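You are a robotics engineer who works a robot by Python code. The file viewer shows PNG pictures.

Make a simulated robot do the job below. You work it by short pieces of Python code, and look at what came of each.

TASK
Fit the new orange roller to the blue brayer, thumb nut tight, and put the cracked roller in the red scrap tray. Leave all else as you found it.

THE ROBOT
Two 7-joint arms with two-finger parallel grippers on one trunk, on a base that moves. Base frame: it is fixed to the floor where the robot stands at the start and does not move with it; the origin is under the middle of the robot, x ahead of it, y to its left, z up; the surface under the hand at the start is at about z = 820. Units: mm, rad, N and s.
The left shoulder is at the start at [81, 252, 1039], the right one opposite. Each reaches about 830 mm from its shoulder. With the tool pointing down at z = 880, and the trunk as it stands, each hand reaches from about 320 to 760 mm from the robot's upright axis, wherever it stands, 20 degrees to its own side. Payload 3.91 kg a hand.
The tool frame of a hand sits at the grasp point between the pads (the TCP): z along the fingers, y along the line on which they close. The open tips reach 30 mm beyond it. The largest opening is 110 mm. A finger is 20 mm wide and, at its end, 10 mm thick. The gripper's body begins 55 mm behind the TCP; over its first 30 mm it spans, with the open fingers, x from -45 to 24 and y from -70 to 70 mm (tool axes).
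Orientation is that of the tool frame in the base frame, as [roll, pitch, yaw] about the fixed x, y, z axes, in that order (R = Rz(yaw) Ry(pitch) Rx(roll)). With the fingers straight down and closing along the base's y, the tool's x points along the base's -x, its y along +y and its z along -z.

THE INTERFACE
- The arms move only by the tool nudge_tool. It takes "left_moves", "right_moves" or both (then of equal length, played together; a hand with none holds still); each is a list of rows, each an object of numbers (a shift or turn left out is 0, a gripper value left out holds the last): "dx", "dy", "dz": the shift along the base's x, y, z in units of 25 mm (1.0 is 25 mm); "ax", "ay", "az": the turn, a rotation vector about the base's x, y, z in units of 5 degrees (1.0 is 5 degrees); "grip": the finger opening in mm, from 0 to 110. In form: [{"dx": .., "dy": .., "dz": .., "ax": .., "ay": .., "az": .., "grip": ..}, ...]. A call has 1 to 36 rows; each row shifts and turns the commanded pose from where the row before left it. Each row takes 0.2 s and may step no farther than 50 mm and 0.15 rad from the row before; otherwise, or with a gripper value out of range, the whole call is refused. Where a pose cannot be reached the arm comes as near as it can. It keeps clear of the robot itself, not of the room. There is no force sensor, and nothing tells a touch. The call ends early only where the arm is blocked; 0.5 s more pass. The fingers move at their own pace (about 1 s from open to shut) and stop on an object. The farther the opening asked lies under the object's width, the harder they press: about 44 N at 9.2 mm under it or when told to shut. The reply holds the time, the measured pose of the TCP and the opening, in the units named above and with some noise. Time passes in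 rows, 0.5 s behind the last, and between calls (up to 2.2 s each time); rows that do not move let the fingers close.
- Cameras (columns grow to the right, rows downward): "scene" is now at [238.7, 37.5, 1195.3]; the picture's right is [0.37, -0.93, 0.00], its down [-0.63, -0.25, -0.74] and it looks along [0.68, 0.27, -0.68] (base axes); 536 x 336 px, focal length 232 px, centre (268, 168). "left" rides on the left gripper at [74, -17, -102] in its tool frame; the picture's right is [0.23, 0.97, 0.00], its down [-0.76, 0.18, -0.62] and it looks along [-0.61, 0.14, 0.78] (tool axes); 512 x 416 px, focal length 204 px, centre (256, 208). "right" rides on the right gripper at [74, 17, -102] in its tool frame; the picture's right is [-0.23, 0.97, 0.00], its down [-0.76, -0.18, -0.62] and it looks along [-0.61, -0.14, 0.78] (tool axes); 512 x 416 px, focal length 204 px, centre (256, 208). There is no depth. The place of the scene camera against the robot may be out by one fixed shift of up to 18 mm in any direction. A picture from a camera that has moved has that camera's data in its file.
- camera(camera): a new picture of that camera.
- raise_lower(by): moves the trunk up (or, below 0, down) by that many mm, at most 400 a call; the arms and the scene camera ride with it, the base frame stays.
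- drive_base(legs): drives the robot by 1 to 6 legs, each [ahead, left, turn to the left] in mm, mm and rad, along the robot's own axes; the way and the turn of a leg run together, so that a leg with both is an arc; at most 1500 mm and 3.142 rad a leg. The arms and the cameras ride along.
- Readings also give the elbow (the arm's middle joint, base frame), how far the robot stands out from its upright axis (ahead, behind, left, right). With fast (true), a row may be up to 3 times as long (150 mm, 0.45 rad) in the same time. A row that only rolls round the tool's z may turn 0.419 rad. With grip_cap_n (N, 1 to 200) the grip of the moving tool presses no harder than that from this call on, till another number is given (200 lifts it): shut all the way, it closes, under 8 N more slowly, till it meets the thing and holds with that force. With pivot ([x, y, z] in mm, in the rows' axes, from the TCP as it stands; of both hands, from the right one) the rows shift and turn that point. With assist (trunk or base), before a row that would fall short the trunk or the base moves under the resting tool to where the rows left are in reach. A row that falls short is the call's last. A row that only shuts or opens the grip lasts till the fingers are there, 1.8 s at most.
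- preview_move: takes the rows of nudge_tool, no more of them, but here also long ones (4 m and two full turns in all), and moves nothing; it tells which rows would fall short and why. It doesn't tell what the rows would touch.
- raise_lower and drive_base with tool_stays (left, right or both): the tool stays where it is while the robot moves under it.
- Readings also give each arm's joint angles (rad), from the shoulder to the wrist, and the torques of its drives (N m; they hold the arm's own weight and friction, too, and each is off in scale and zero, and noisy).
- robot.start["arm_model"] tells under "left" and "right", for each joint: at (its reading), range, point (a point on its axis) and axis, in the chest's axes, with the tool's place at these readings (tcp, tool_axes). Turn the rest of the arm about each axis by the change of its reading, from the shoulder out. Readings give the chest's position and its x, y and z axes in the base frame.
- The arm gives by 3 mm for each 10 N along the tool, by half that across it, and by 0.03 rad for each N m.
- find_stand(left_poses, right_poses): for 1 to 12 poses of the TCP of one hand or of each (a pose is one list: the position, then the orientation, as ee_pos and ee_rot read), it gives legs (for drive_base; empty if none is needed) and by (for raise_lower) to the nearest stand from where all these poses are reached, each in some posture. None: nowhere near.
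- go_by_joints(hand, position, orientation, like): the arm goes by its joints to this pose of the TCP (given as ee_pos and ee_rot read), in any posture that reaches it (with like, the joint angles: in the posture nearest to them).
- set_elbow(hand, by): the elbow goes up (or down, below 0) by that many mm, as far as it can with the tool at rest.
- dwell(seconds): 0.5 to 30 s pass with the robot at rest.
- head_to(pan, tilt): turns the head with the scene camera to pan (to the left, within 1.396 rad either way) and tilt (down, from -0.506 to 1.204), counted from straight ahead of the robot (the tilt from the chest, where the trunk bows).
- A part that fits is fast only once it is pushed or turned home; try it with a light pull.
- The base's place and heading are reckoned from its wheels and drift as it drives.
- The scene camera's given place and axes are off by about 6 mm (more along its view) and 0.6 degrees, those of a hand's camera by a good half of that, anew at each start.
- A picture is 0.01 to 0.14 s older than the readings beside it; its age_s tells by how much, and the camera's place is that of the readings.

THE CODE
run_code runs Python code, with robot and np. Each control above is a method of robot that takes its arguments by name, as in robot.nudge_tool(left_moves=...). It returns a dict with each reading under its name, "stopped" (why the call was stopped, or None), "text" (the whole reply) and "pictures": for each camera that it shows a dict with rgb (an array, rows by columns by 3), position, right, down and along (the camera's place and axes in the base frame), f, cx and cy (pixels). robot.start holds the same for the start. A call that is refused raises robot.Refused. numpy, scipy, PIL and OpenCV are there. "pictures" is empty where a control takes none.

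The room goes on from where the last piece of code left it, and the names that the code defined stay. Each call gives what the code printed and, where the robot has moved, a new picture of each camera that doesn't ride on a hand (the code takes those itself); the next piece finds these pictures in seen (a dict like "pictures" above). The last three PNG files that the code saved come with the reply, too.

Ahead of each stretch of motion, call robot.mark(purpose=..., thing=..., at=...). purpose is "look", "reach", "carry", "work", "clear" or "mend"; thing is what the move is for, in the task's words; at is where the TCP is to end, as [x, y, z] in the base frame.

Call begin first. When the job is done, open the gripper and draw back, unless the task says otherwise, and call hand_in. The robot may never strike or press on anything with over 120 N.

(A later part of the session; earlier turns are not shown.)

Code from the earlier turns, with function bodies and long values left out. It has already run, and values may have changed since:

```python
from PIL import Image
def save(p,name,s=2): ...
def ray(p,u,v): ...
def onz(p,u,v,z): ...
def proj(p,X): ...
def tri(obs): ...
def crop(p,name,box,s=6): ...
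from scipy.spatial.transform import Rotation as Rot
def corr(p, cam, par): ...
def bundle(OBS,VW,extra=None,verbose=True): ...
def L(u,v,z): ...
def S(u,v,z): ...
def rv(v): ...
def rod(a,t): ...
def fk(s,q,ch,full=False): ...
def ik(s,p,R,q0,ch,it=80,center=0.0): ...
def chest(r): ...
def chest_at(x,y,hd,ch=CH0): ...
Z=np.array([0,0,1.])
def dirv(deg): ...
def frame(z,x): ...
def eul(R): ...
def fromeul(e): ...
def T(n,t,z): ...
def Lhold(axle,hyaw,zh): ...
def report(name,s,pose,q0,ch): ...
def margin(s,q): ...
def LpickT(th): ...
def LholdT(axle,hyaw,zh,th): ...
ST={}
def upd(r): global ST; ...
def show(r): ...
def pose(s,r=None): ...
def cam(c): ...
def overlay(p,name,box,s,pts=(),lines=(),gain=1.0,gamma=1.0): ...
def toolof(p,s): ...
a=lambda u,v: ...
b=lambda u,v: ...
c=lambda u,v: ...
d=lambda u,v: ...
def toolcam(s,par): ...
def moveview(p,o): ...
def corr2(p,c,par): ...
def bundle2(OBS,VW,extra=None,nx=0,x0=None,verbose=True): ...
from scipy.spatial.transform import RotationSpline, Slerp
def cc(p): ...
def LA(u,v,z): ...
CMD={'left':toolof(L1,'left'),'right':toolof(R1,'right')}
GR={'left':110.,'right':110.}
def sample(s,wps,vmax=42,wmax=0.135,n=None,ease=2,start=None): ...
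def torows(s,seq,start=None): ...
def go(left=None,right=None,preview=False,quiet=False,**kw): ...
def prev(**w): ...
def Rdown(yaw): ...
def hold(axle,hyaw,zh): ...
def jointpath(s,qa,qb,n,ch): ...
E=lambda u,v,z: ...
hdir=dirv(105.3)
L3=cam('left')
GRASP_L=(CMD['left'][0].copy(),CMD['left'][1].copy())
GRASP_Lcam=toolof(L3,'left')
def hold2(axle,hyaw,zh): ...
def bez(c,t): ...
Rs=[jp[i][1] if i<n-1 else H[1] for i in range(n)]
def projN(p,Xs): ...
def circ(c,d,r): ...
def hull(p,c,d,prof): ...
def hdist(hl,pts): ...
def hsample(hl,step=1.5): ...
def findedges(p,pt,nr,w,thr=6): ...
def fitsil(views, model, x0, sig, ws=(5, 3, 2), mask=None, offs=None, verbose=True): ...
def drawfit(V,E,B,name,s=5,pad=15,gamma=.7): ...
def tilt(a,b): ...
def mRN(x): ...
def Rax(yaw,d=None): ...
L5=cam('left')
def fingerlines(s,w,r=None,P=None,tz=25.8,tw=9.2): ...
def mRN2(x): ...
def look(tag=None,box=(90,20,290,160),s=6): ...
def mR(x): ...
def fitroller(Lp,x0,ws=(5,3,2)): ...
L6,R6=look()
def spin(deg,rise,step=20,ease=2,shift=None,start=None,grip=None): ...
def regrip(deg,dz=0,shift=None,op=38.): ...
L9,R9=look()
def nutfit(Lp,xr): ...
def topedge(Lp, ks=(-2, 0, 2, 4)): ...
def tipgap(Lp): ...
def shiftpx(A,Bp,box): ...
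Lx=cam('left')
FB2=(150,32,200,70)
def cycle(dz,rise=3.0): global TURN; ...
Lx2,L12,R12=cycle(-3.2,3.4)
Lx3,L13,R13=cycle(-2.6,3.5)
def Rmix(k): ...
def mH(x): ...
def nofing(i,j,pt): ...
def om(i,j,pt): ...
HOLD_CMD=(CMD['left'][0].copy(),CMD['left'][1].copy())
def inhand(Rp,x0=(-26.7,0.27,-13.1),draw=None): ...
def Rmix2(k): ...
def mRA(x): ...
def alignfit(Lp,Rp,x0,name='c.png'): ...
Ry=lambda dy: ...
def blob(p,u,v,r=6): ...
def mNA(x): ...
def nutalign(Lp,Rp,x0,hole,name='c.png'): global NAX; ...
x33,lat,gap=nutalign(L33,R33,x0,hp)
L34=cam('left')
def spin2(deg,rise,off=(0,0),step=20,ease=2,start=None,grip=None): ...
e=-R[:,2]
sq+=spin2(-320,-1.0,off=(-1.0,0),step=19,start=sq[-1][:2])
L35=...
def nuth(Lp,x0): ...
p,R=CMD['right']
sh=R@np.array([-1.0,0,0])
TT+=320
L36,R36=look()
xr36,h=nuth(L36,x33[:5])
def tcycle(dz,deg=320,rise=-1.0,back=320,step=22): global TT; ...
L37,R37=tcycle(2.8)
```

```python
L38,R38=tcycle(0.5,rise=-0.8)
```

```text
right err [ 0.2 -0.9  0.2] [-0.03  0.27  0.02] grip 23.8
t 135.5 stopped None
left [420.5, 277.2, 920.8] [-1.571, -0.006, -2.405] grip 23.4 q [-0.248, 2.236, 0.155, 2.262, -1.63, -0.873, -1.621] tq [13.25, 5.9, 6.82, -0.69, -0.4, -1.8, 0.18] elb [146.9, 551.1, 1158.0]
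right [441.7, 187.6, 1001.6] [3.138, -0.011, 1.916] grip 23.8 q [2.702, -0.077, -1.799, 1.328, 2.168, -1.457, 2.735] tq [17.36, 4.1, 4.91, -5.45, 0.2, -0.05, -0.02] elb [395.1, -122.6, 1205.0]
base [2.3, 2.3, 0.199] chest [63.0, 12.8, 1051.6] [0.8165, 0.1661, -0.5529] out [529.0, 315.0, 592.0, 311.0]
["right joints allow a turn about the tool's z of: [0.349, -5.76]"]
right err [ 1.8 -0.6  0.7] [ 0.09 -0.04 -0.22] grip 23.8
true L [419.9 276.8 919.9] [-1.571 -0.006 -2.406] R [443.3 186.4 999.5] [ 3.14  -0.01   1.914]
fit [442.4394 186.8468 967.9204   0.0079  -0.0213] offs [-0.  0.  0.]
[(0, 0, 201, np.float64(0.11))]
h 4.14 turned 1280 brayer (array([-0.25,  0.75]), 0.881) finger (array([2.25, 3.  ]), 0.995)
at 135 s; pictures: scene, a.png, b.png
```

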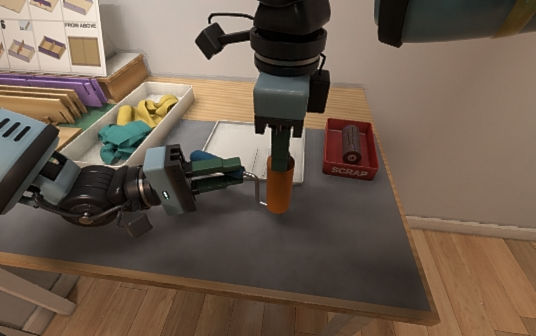

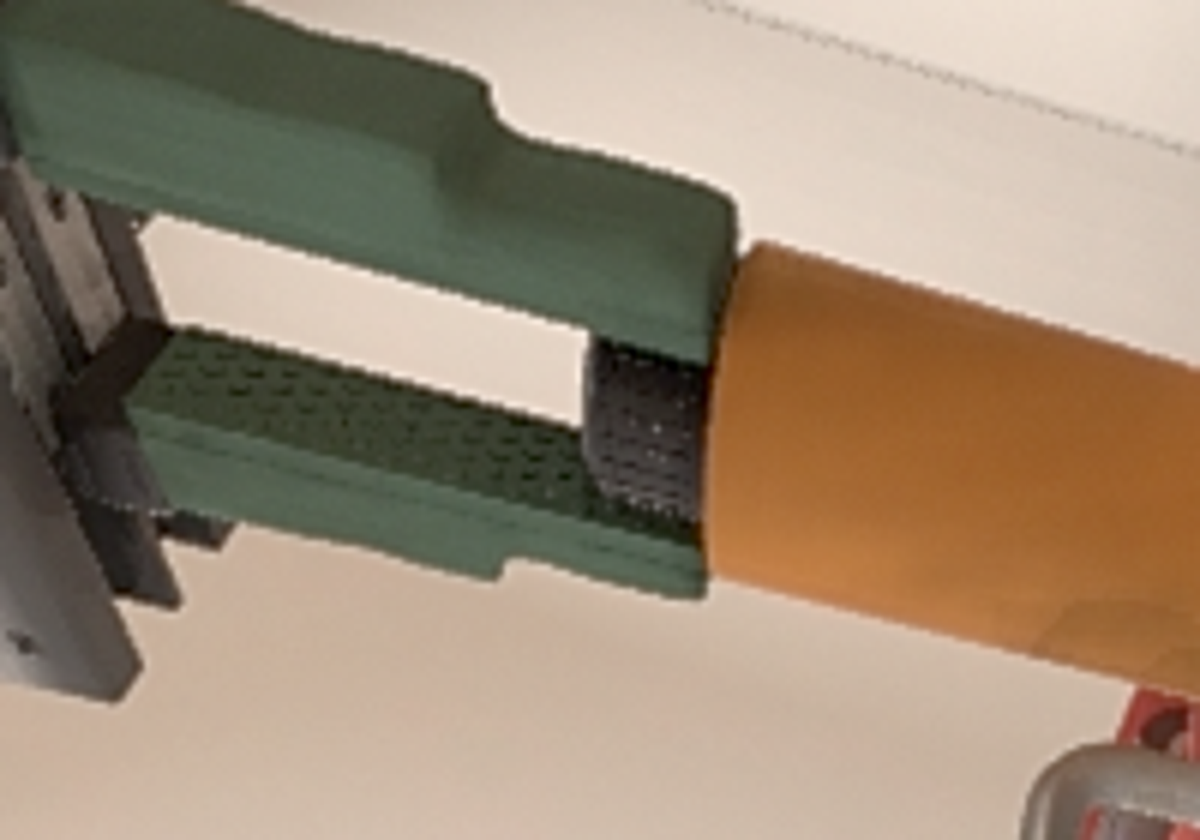

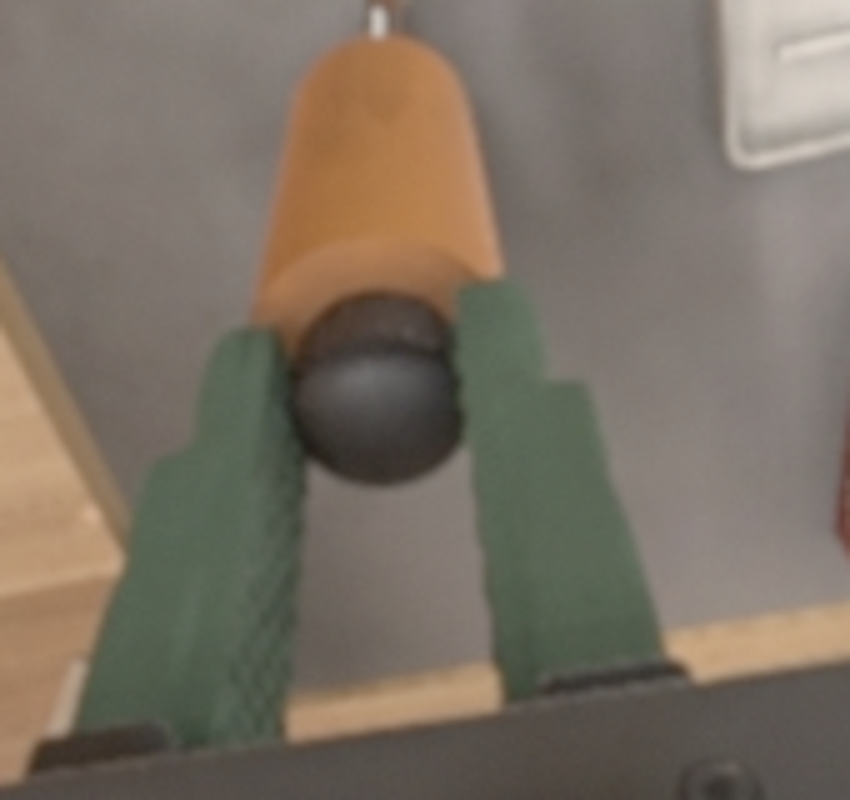

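```python
def prof(Lp,xr):
    l=cc(Lp);c=xr[:3];d=tilt(xr[3],xr[4]);A=proj(l,c+d*17);n_=proj(l,c+d*27)-A;sc=np.linalg.norm(n_)/10;n_/=np.linalg.norm(n_);t_=np.array([-n_[1],n_[0]])
    ks=np.arange(-5,5.1,1)
    e1=findedges(l,np.array([A+n_*4+t_*k for k in ks]),np.array([n_]*len(ks)),6)
    e2=findedges(l,np.array([A-n_*17.5+t_*k for k in ks]),np.array([n_]*len(ks)),2.5,thr=3)
    a,b=np.mean((e1-A)@n_),np.median((e2-A)@n_);return round(a/sc,2),round(b/sc,2),round((a-b)/sc,2)
import io,contextlib
for n_,P_ in dict(L5=L5,L6=L6,L9=L9,Lx=Lx,Lx2=Lx2,Lx3=Lx3,L35=L35,L36=L36,L37=L37,L38=L38).items():
    with contextlib.redirect_stdout(io.StringIO()): xr=fitroller(P_,np.r_[441,187.8,969.8,0.003,-.01],ws=(4,3,2))
    print(n_,prof(P_,xr))
ims=[overlay(P_,None,(175,55,225,120),8,gamma=.5) for P_ in(L6,L9,L38)]
W=Image.new('RGB',(400*3,520))
for i,im in enumerate(ims):W.paste(im,(400*i,0))
W.save('a.png')
```

```text
L5 (np.float64(2.45), np.float64(-13.17), np.float64(15.61))
L6 (np.float64(2.48), np.float64(-13.2), np.float64(15.69))
L9 (np.float64(3.38), np.float64(-12.46), np.float64(15.84))
Lx (np.float64(4.37), np.float64(-13.09), np.float64(17.46))
Lx2 (np.float64(5.42), np.float64(-12.43), np.float64(17.86))
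Lx3 (np.float64(6.37), np.float64(-12.89), np.float64(19.26))
L35 (np.float64(6.69), np.float64(-12.59), np.float64(19.28))
L36 (np.float64(5.9), np.float64(-12.6), np.float64(18.5))
L37 (np.float64(4.81), np.float64(-12.52), np.float64(17.33))
L38 (np.float64(4.06), np.float64(-12.32), np.float64(16.38))
at 135 s; pictures: a.png
```

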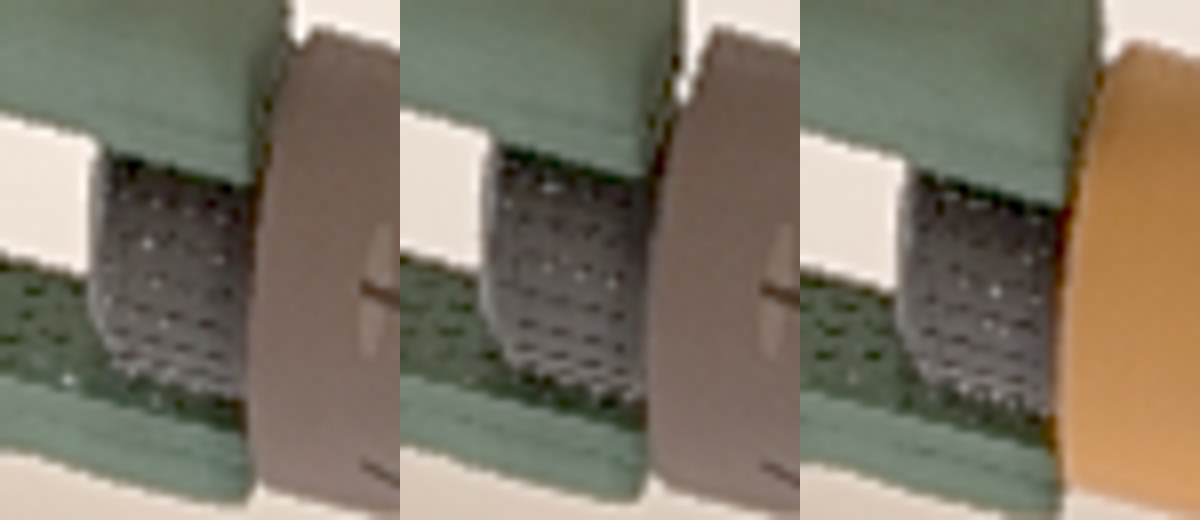

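```python
go(right=regrip(320,1.0),quiet=True)
def tstep(deg,step=12):
    global TT
    r=go(right=spin(-deg,-deg/360*.8,step=step,ease=1),quiet=True);TT+=deg
    Lp=cam('left')
    print(TT,'tq7',r['right_joint torques'][6],'left tq',r['left_joint torques'][4:],'q7',r['right_joint angles'][6],'brayer',shiftpx(L38,Lp,(335,125,355,170))[0])
    return r,Lp
base7=ST['right_joint torques'][6];print(base7)
for deg,st in[(180,22),(70,16),(70,16)]:
    r,Lp=tstep(deg,st)
    if abs(r['right_joint torques'][6]+0.04)>0.2:break
L39,R39=look()
```

```text
right err [ 1.6 -1.4 -0.5] [ 0.16 -0.04  0.13] grip 23.7
-0.01
right err [-0.4 -1.2 -1. ] [0.01 0.19 0.45] grip 24.0
1460 tq7 0.4 left tq [-0.44, -1.52, 0.02] q7 0.363 brayer [ 2.25 -2.12]
true L [421.4 276.8 920.8] [-1.573 -0.006 -2.409] R [ 440.7  186.3 1001.4] [ 3.131  0.01  -1.91 ]
at 142 s; pictures: scene, a.png, b.png
```

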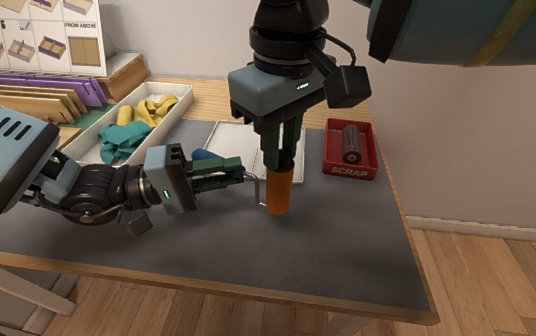

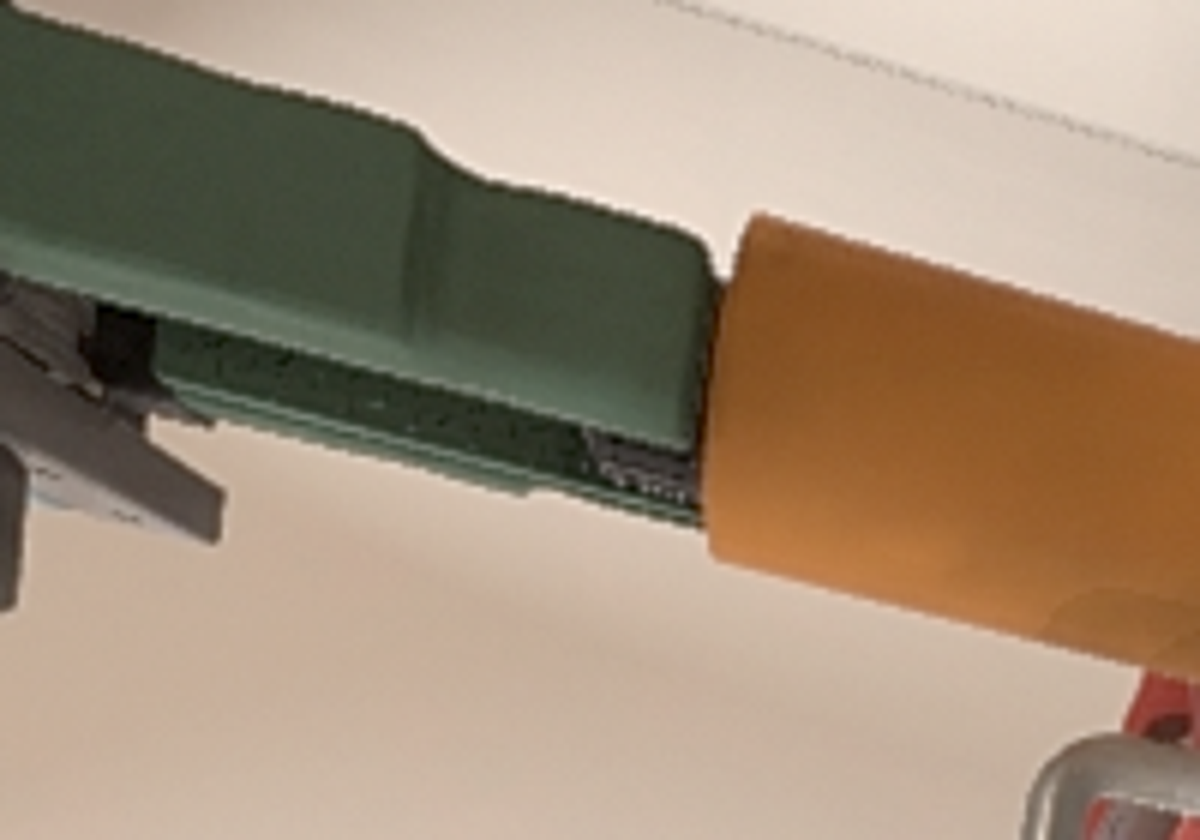

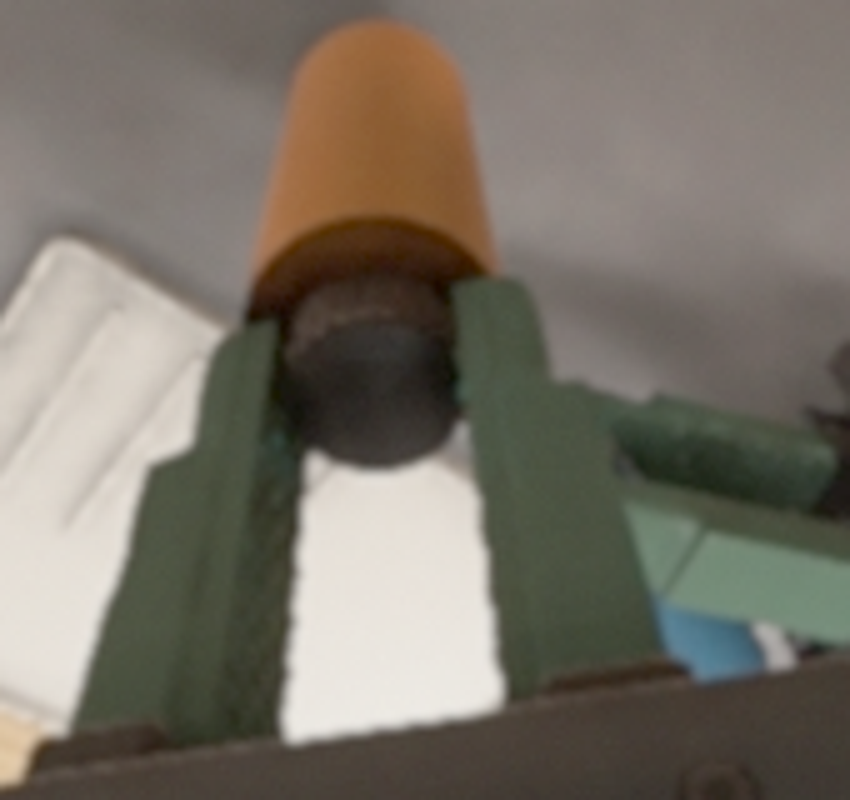

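```python
r,Lp=tstep(12,6)
L40,R40=look();print(shiftpx(R39,R40,(242,180,270,208)),r['right_grip_width'],r['right_ee_rot'],r['right_joint torques'])
```

```text
right err [ 0.6 -0.5  0.4] [0.18 0.39 0.71] grip 23.8
1472 tq7 0.41 left tq [-0.38, -1.66, 0.05] q7 0.559 brayer [ 3.   -2.75]
true L [421.3 276.4 920.7] [-1.574 -0.005 -2.41 ] R [ 439.   187.3 1000.7] [ 3.127  0.006 -2.118]
(array([-0.62, -1.88]), 0.978) 23.8 [3.128, 0.007, -2.117] [18.01, 4.82, 4.78, -5.67, -0.37, -0.39, 0.41]
at 143 s; pictures: scene, a.png, b.png
```

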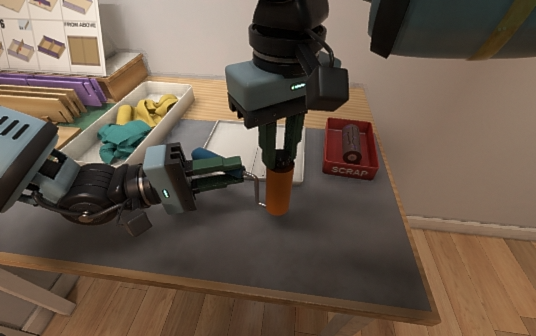

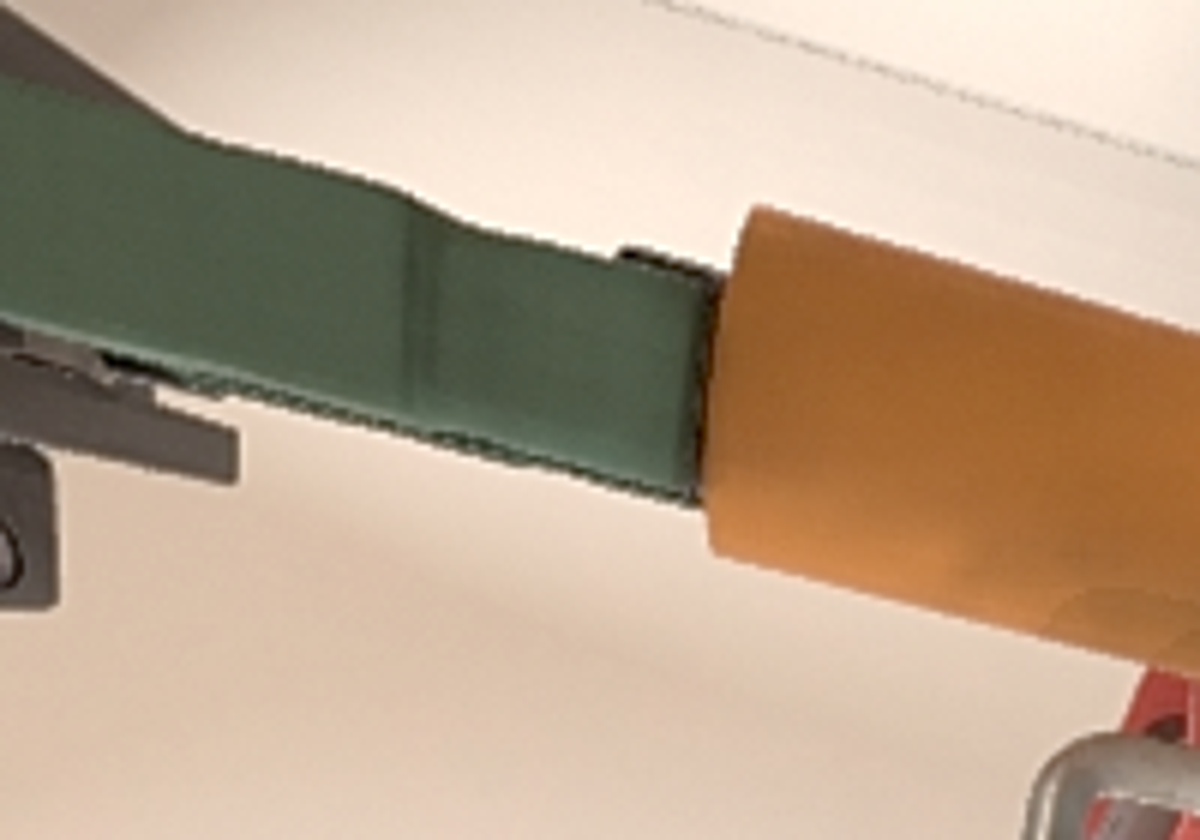

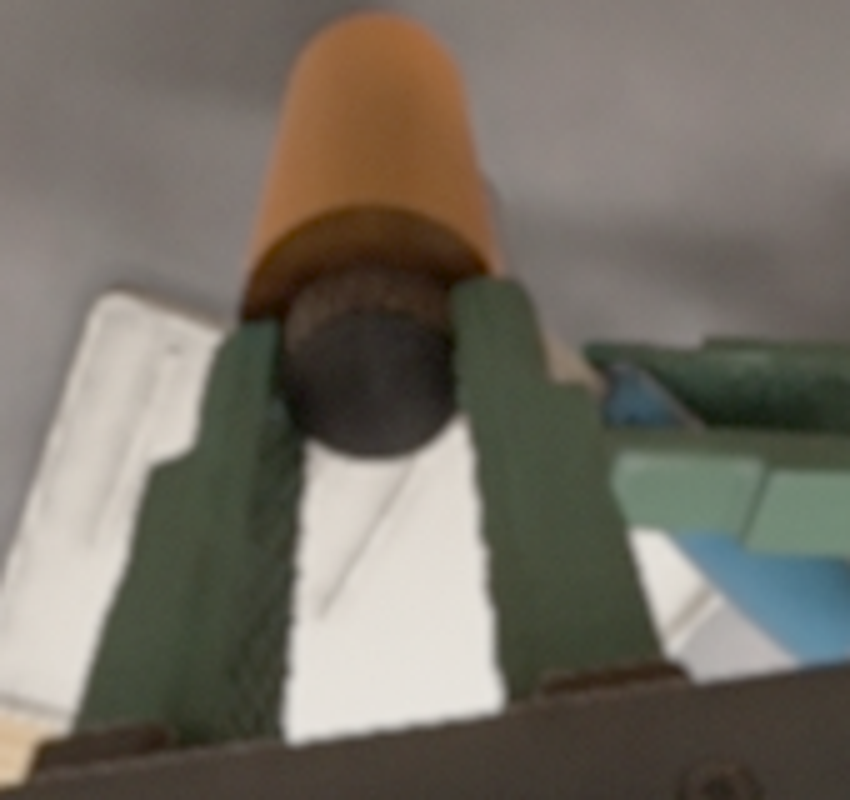

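```python
p,R=CMD['right'];rest=np.array([445,60,1050.])
robot.mark(purpose='clear',thing='thumb nut',at=rest.tolist())
GR['right']=50.
sr=sample('right',[(p+Z*32,R,60,16),(rest,rv(Z*np.radians(-30))@R,90)])
GR['right']=0.
go(right=[(p,R,50.)]+sr)
L41=cam('left');R41=cam('right');S41=cam('scene')
xr41=fitroller(L41,np.r_[439,186,969,0,-.01],ws=(5,3,2));print(prof(L41,xr41))
ims=[overlay(P_,None,(175,50,235,125),9,gamma=.55) for P_ in(L5,L41)]
W=Image.new('RGB',(540*2,675))
for i,im in enumerate(ims):W.paste(im,(540*i,0))
W.save('a.png');save(L41,'b.png')
```

```text
t 145.4 stopped None
left [419.7, 277.5, 921.2] [-1.573, -0.005, -2.407] grip 23.3 q [-0.232, 2.234, 0.152, 2.265, -1.632, -0.869, -1.616] tq [11.71, 5.77, 6.11, -1.26, 0.03, -1.45, 0.12] elb [148.7, 550.6, 1158.9]
right [445.9, 59.4, 1049.9] [3.132, 0.011, -2.661] grip 89.6 q [2.723, 0.318, -1.646, 1.679, 2.107, -1.606, 1.073] tq [16.13, 0.49, 5.78, -5.39, 0.4, -0.43, -0.09] elb [413.9, -250.3, 1209.5]
base [2.2, 2.3, 0.199] chest [64.0, 14.5, 1049.6] [0.8153, 0.1659, -0.5548] out [497.0, 316.0, 593.0, 387.0]
["right joints allow a turn about the tool's z of: [2.094, -4.189]"]
right err [ 0.9 -0.6 -0.1] [ 0.26 -0.06 -0.46] grip 89.6
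fit [437.7905 186.7203 968.2559   0.0136  -0.0222] offs [ 0. -0.  0.]
[(0, 0, 212, np.float64(0.11))]
(np.float64(3.53), np.float64(-12.3), np.float64(15.83))
at 145 s; pictures: scene, a.png, b.png
```

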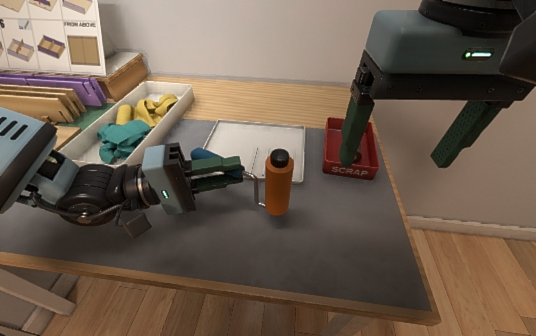

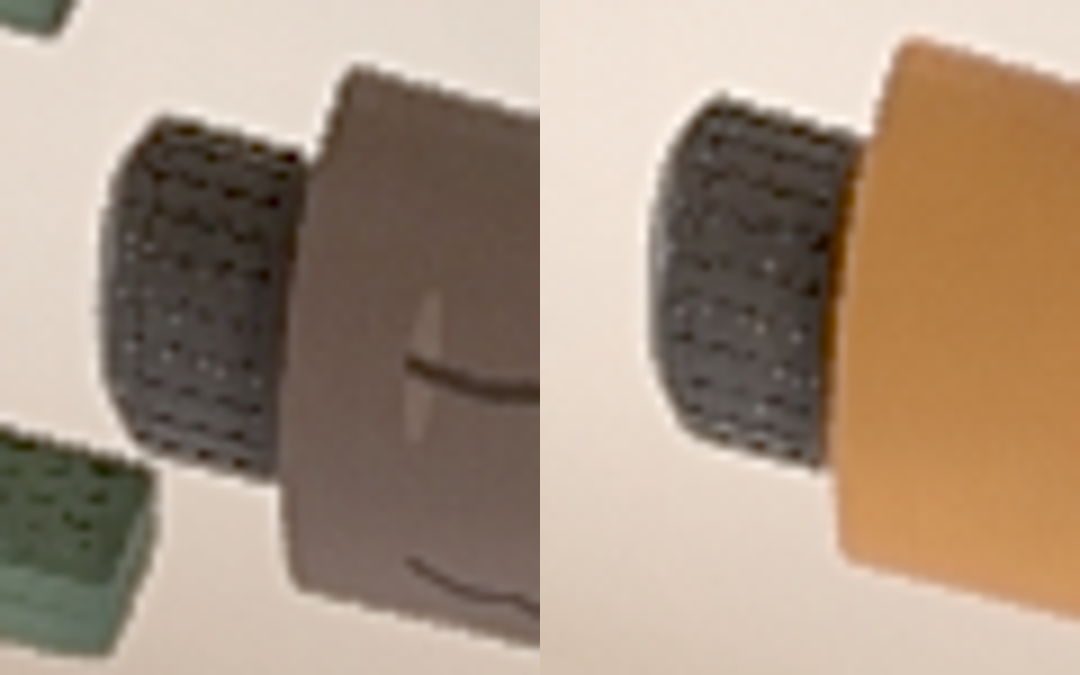

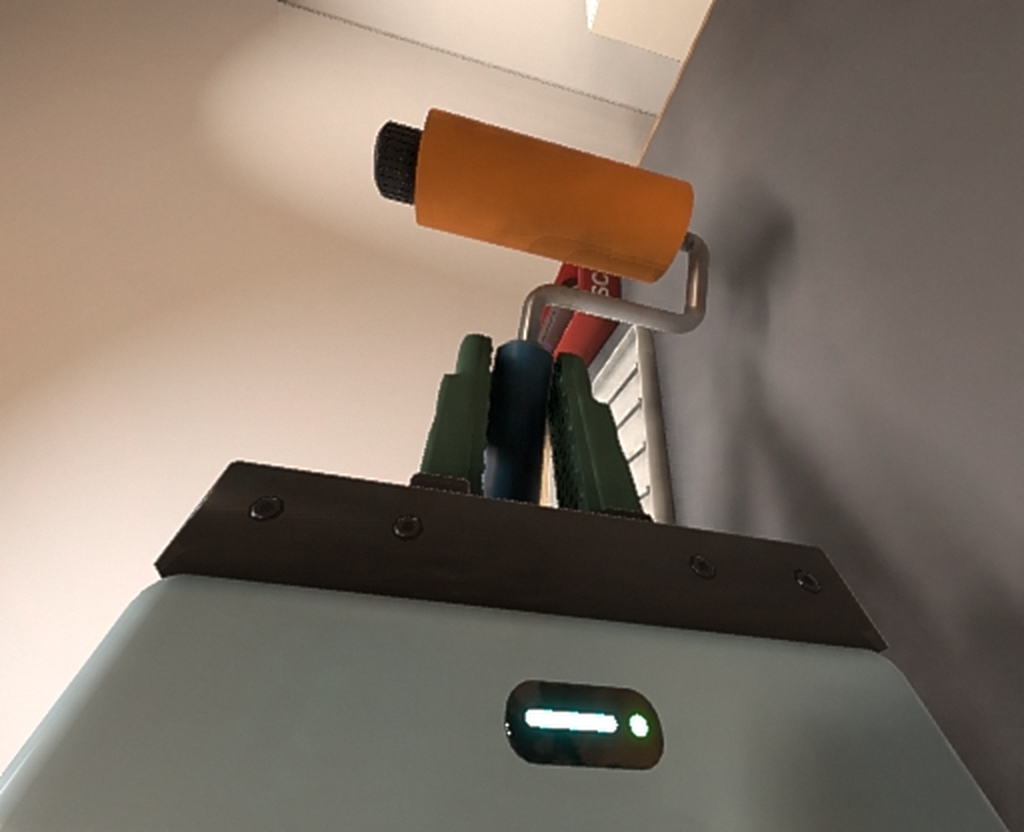

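```python
p0=GRASP_L[0]
w0=p0+Z*92-190*GRASP_L[1][:,2];w1=HOLD_CMD[0]-190*HOLD_CMD[1][:,2]
wc=np.array([w0,[338,320,1112],[320,400,932],w1])
n=12
wps=[(bez(wc,(i+1)/n)+190*Rs[i][:,2],Rs[i]) for i in range(n-2,-1,-1)]+[(p0+Z*92,GRASP_L[1]),(p0+Z*30,GRASP_L[1],None,24)]
sl=sample('left',wps,wmax=.14)
r=go(left=sl,preview=True)
if 'every row' in r['text']:
    robot.mark(purpose='carry',thing='blue brayer',at=p0.tolist())
    go(left=sl)
    L42=cam('left');save(L42,'a.png');print(toolof(L42,'left')[0],GRASP_Lcam[0])
```

```text
[31] every row is in reach
t 152.1 stopped None
left [296.0, 426.4, 880.6] [3.136, -0.817, 1.859] grip 23.3 q [-0.323, 2.409, 0.684, 2.328, 1.571, -1.778, -0.119] tq [13.42, 4.23, 5.44, -2.45, -0.09, -1.07, 0.05] elb [203.9, 509.9, 1179.4]
right [445.9, 59.9, 1049.4] [3.133, 0.01, -2.657] grip 89.6 q [2.716, 0.314, -1.649, 1.679, 2.103, -1.602, 1.072] tq [17.11, 1.4, 6.18, -5.44, 0.37, -0.42, -0.05] elb [415.5, -247.4, 1211.3]
base [2.2, 2.3, 0.199] chest [62.4, 13.4, 1051.3] [0.8168, 0.1661, -0.5526] out [497.0, 315.0, 539.0, 387.0]
["left joints allow a turn about the tool's z of: [2.793, -3.142]"]
left err [-1.4  0.4  2.9] [-0.53 -0.45  0.13] grip 23.3
[296.96899177 425.43186284 878.44154279] [297.01248137 425.57781767 848.40970176]
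at 152 s; pictures: scene, a.png
```

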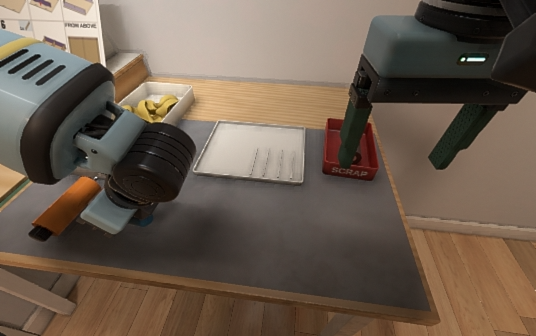

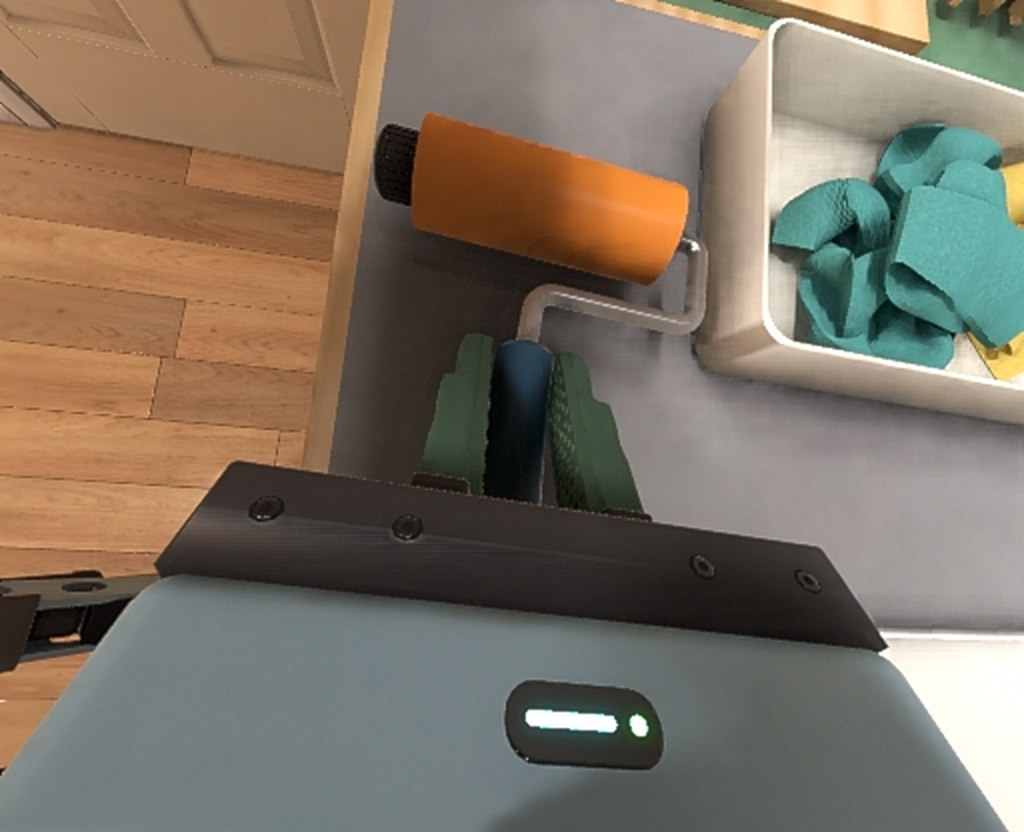

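```python
p,R=CMD['left'];g=p-Z*29
go(left=sample('left',[(g,R,None,7)]),quiet=True)
L43=cam('left')
robot.mark(purpose='clear',thing='blue brayer',at=(g+Z*170).tolist())
go(left=[(g,R,52.)])
L44=cam('left')
ims=[overlay(P_,None,(160,20,400,260),2) for P_ in(L3,L43,L44)]
W=Image.new('RGB',(480*3,480))
for i,im in enumerate(ims):W.paste(im,(480*i,0))
W.save('a.png')
```

```text
left err [-1.4  0.   2.4] [ 0.38 -0.06  0.08] grip 23.3
t 154.4 stopped None
left [296.0, 425.3, 850.7] [3.138, -0.825, 1.859] grip 52.5 q [-0.398, 2.436, 0.656, 2.314, 1.517, -1.737, -0.072] tq [13.35, 2.54, 4.64, -2.17, -0.09, -0.59, 0.09] elb [219.6, 507.7, 1168.6]
right [445.9, 59.8, 1049.7] [3.133, 0.009, -2.657] grip 89.6 q [2.716, 0.316, -1.649, 1.679, 2.105, -1.602, 1.072] tq [16.67, 0.98, 6.0, -5.23, 0.34, -0.34, -0.07] elb [415.5, -247.4, 1211.3]
base [2.3, 2.3, 0.199] chest [62.4, 13.2, 1051.3] [0.8168, 0.1661, -0.5525] out [497.0, 315.0, 532.0, 387.0]
["left joints allow a turn about the tool's z of: [2.793, -2.967]"]
left err [-1.4 -0.7  2. ] [-0.11 -0.24  0.21] grip 52.5
at 154 s; pictures: scene, a.png
```

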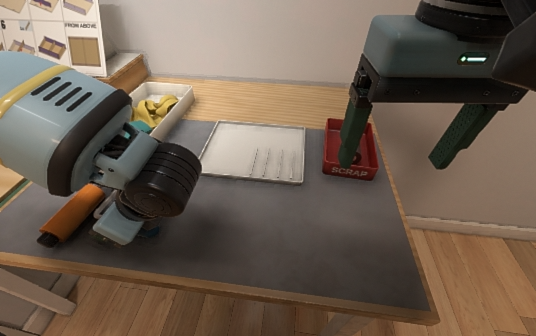

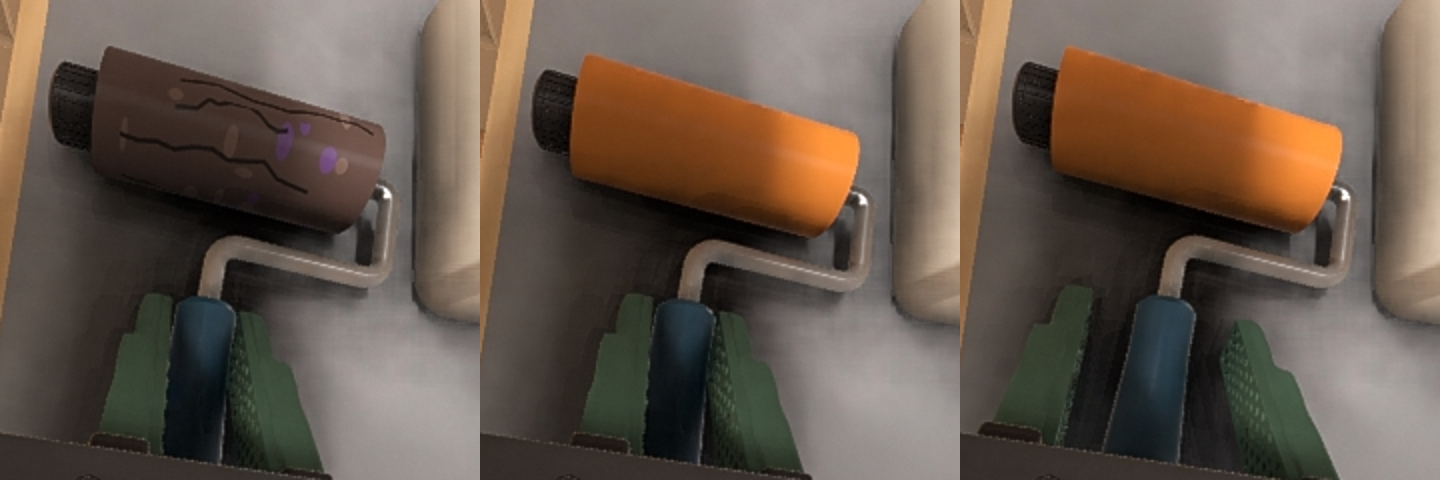

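```python
p,R=CMD['left'];end=np.array([262,500,1030.]);Rend=Slerp([0,1],Rot.from_matrix([R,Rdown(191.5)]))([0.55]).as_matrix()[0]
sl=sample('left',[(p+Z*55-hdir*8,R,56,22),(end,Rend,100)])
r=go(left=sl,preview=True)
if 'every row' in r['text']:
    robot.mark(purpose='clear',thing='blue brayer',at=end.tolist())
    go(left=sl)
    L45=cam('left');R45=cam('right');S45=cam('scene');save(L45,'a.png');save(R45,'b.png');save(S45,'c.png',3)
```

```text
[11] every row is in reach
t 157.1 stopped None
left [260.6, 499.9, 1031.3] [2.975, -0.359, 2.737] grip 100.2 q [0.543, 2.206, 0.243, 2.084, 2.025, -1.756, -0.084] tq [6.9, 11.18, 6.07, -5.01, -0.24, -0.34, 0.09] elb [12.5, 528.1, 1239.9]
right [446.1, 59.4, 1049.5] [3.133, 0.009, -2.657] grip 89.6 q [2.721, 0.316, -1.646, 1.677, 2.107, -1.606, 1.07] tq [17.13, 0.39, 5.91, -5.44, 0.33, -0.37, -0.05] elb [413.6, -247.8, 1209.8]
base [2.2, 2.3, 0.199] chest [62.9, 12.2, 1047.3] [0.8155, 0.1659, -0.5544] out [497.0, 316.0, 597.0, 387.0]
["left joints allow a turn about the tool's z of: [2.967, -3.142]"]
left err [-1.4 -0.1  1.3] [-0.41 -0.1   0.15] grip 100.2
at 157 s; pictures: scene, a.png, b.png, c.png
```

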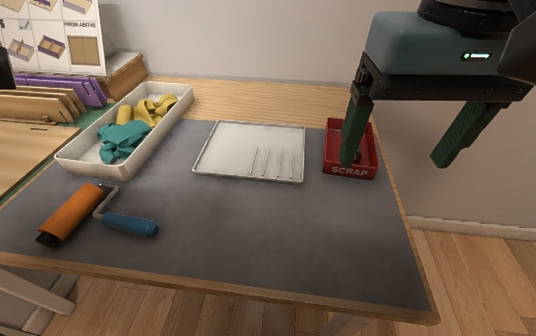

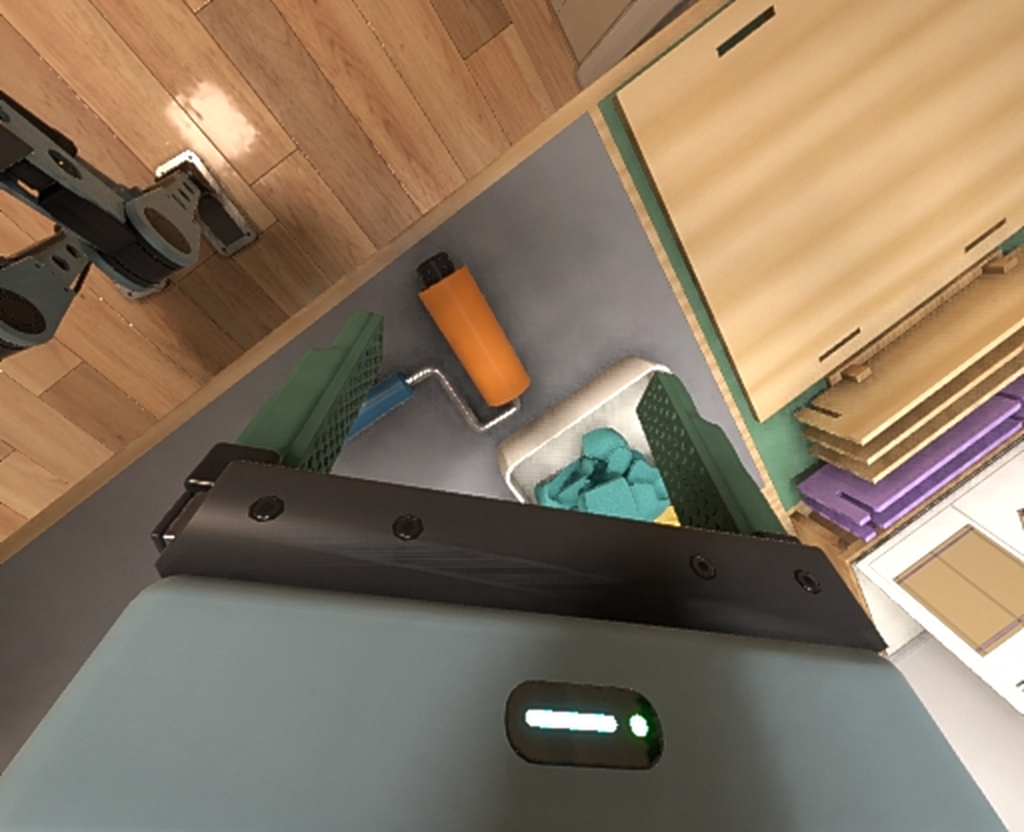

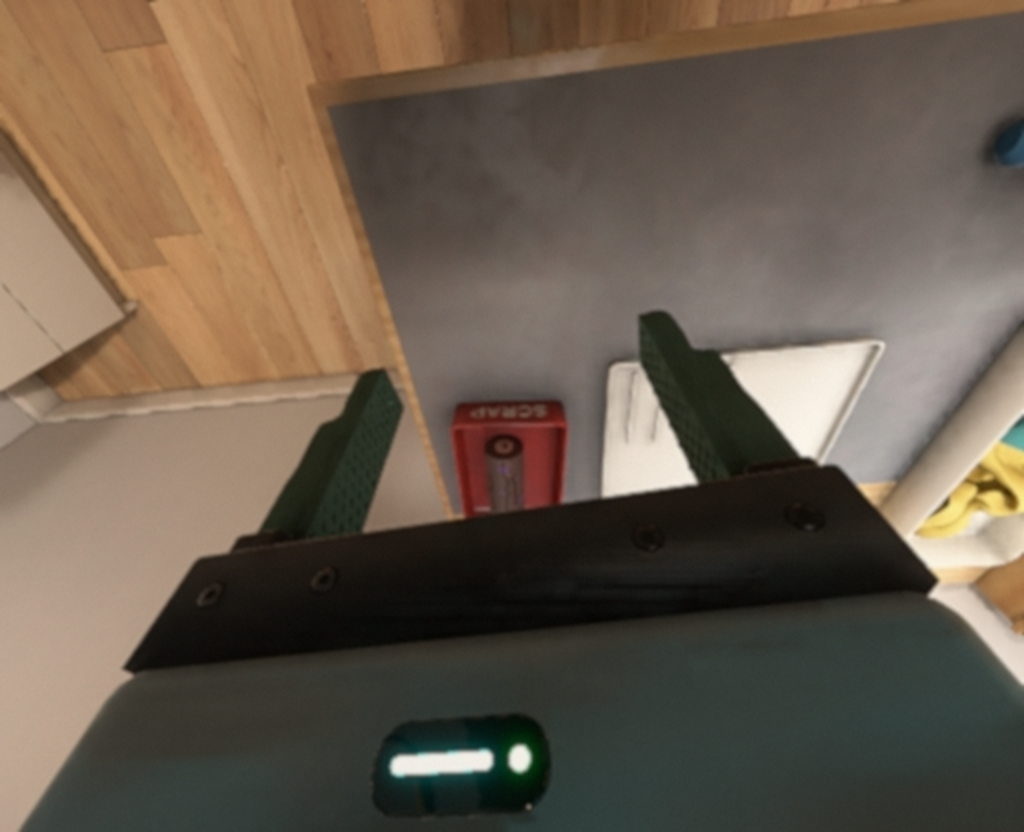

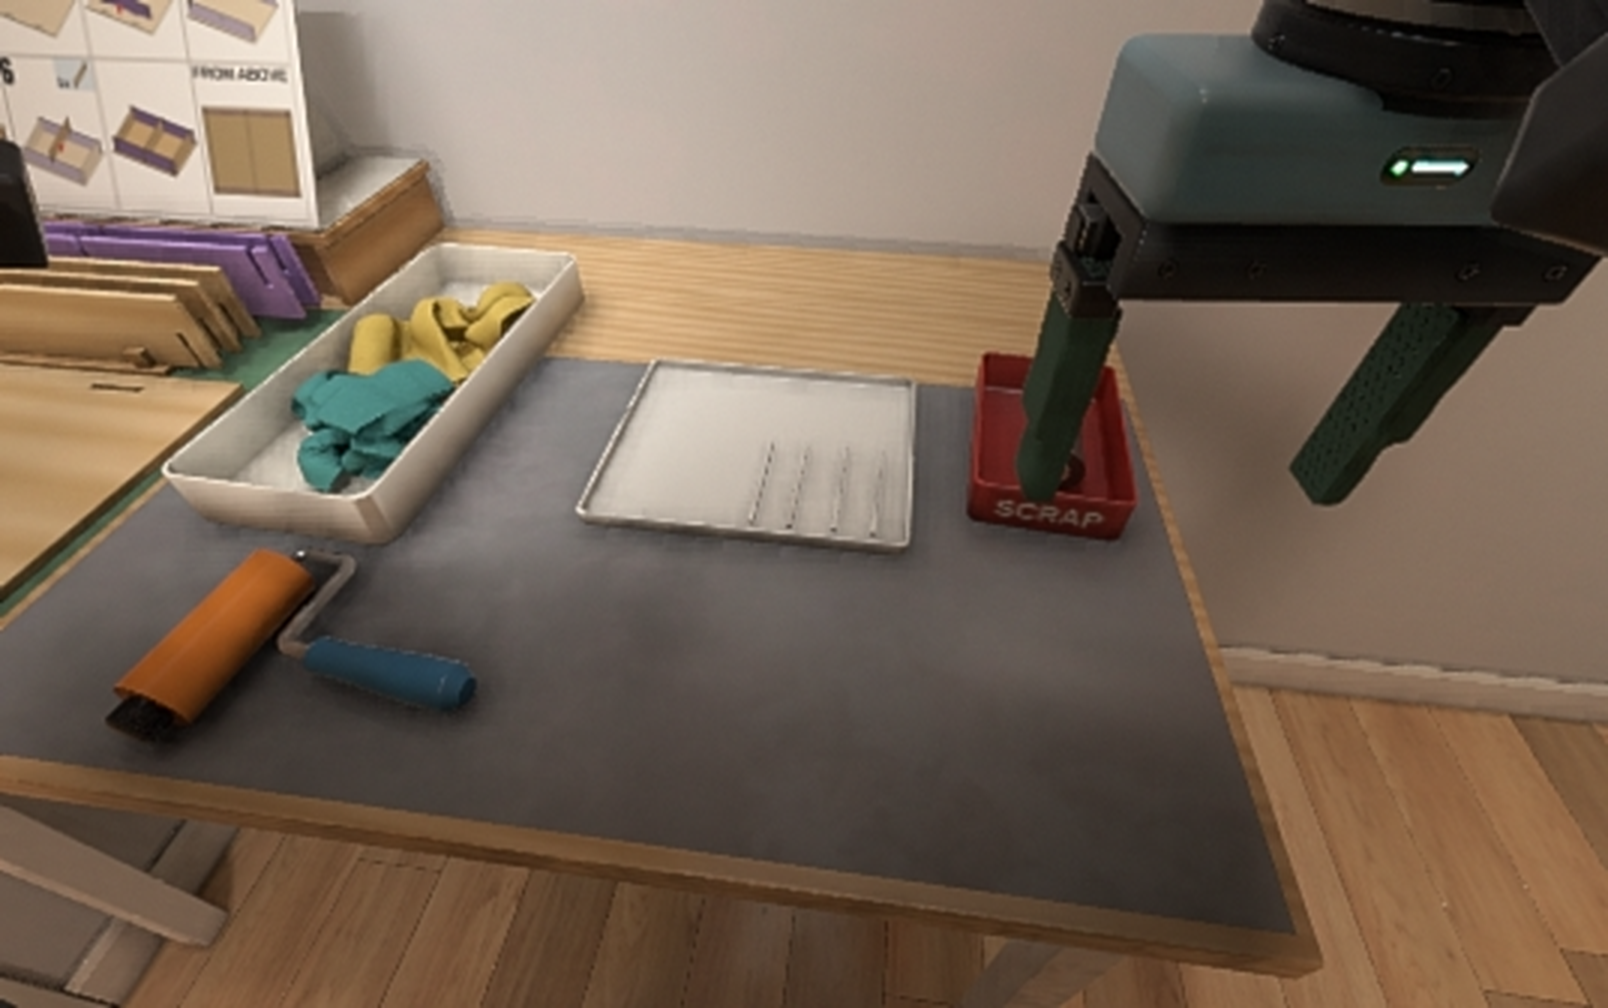

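Request:
hand_in()

```text
Handed in.
```

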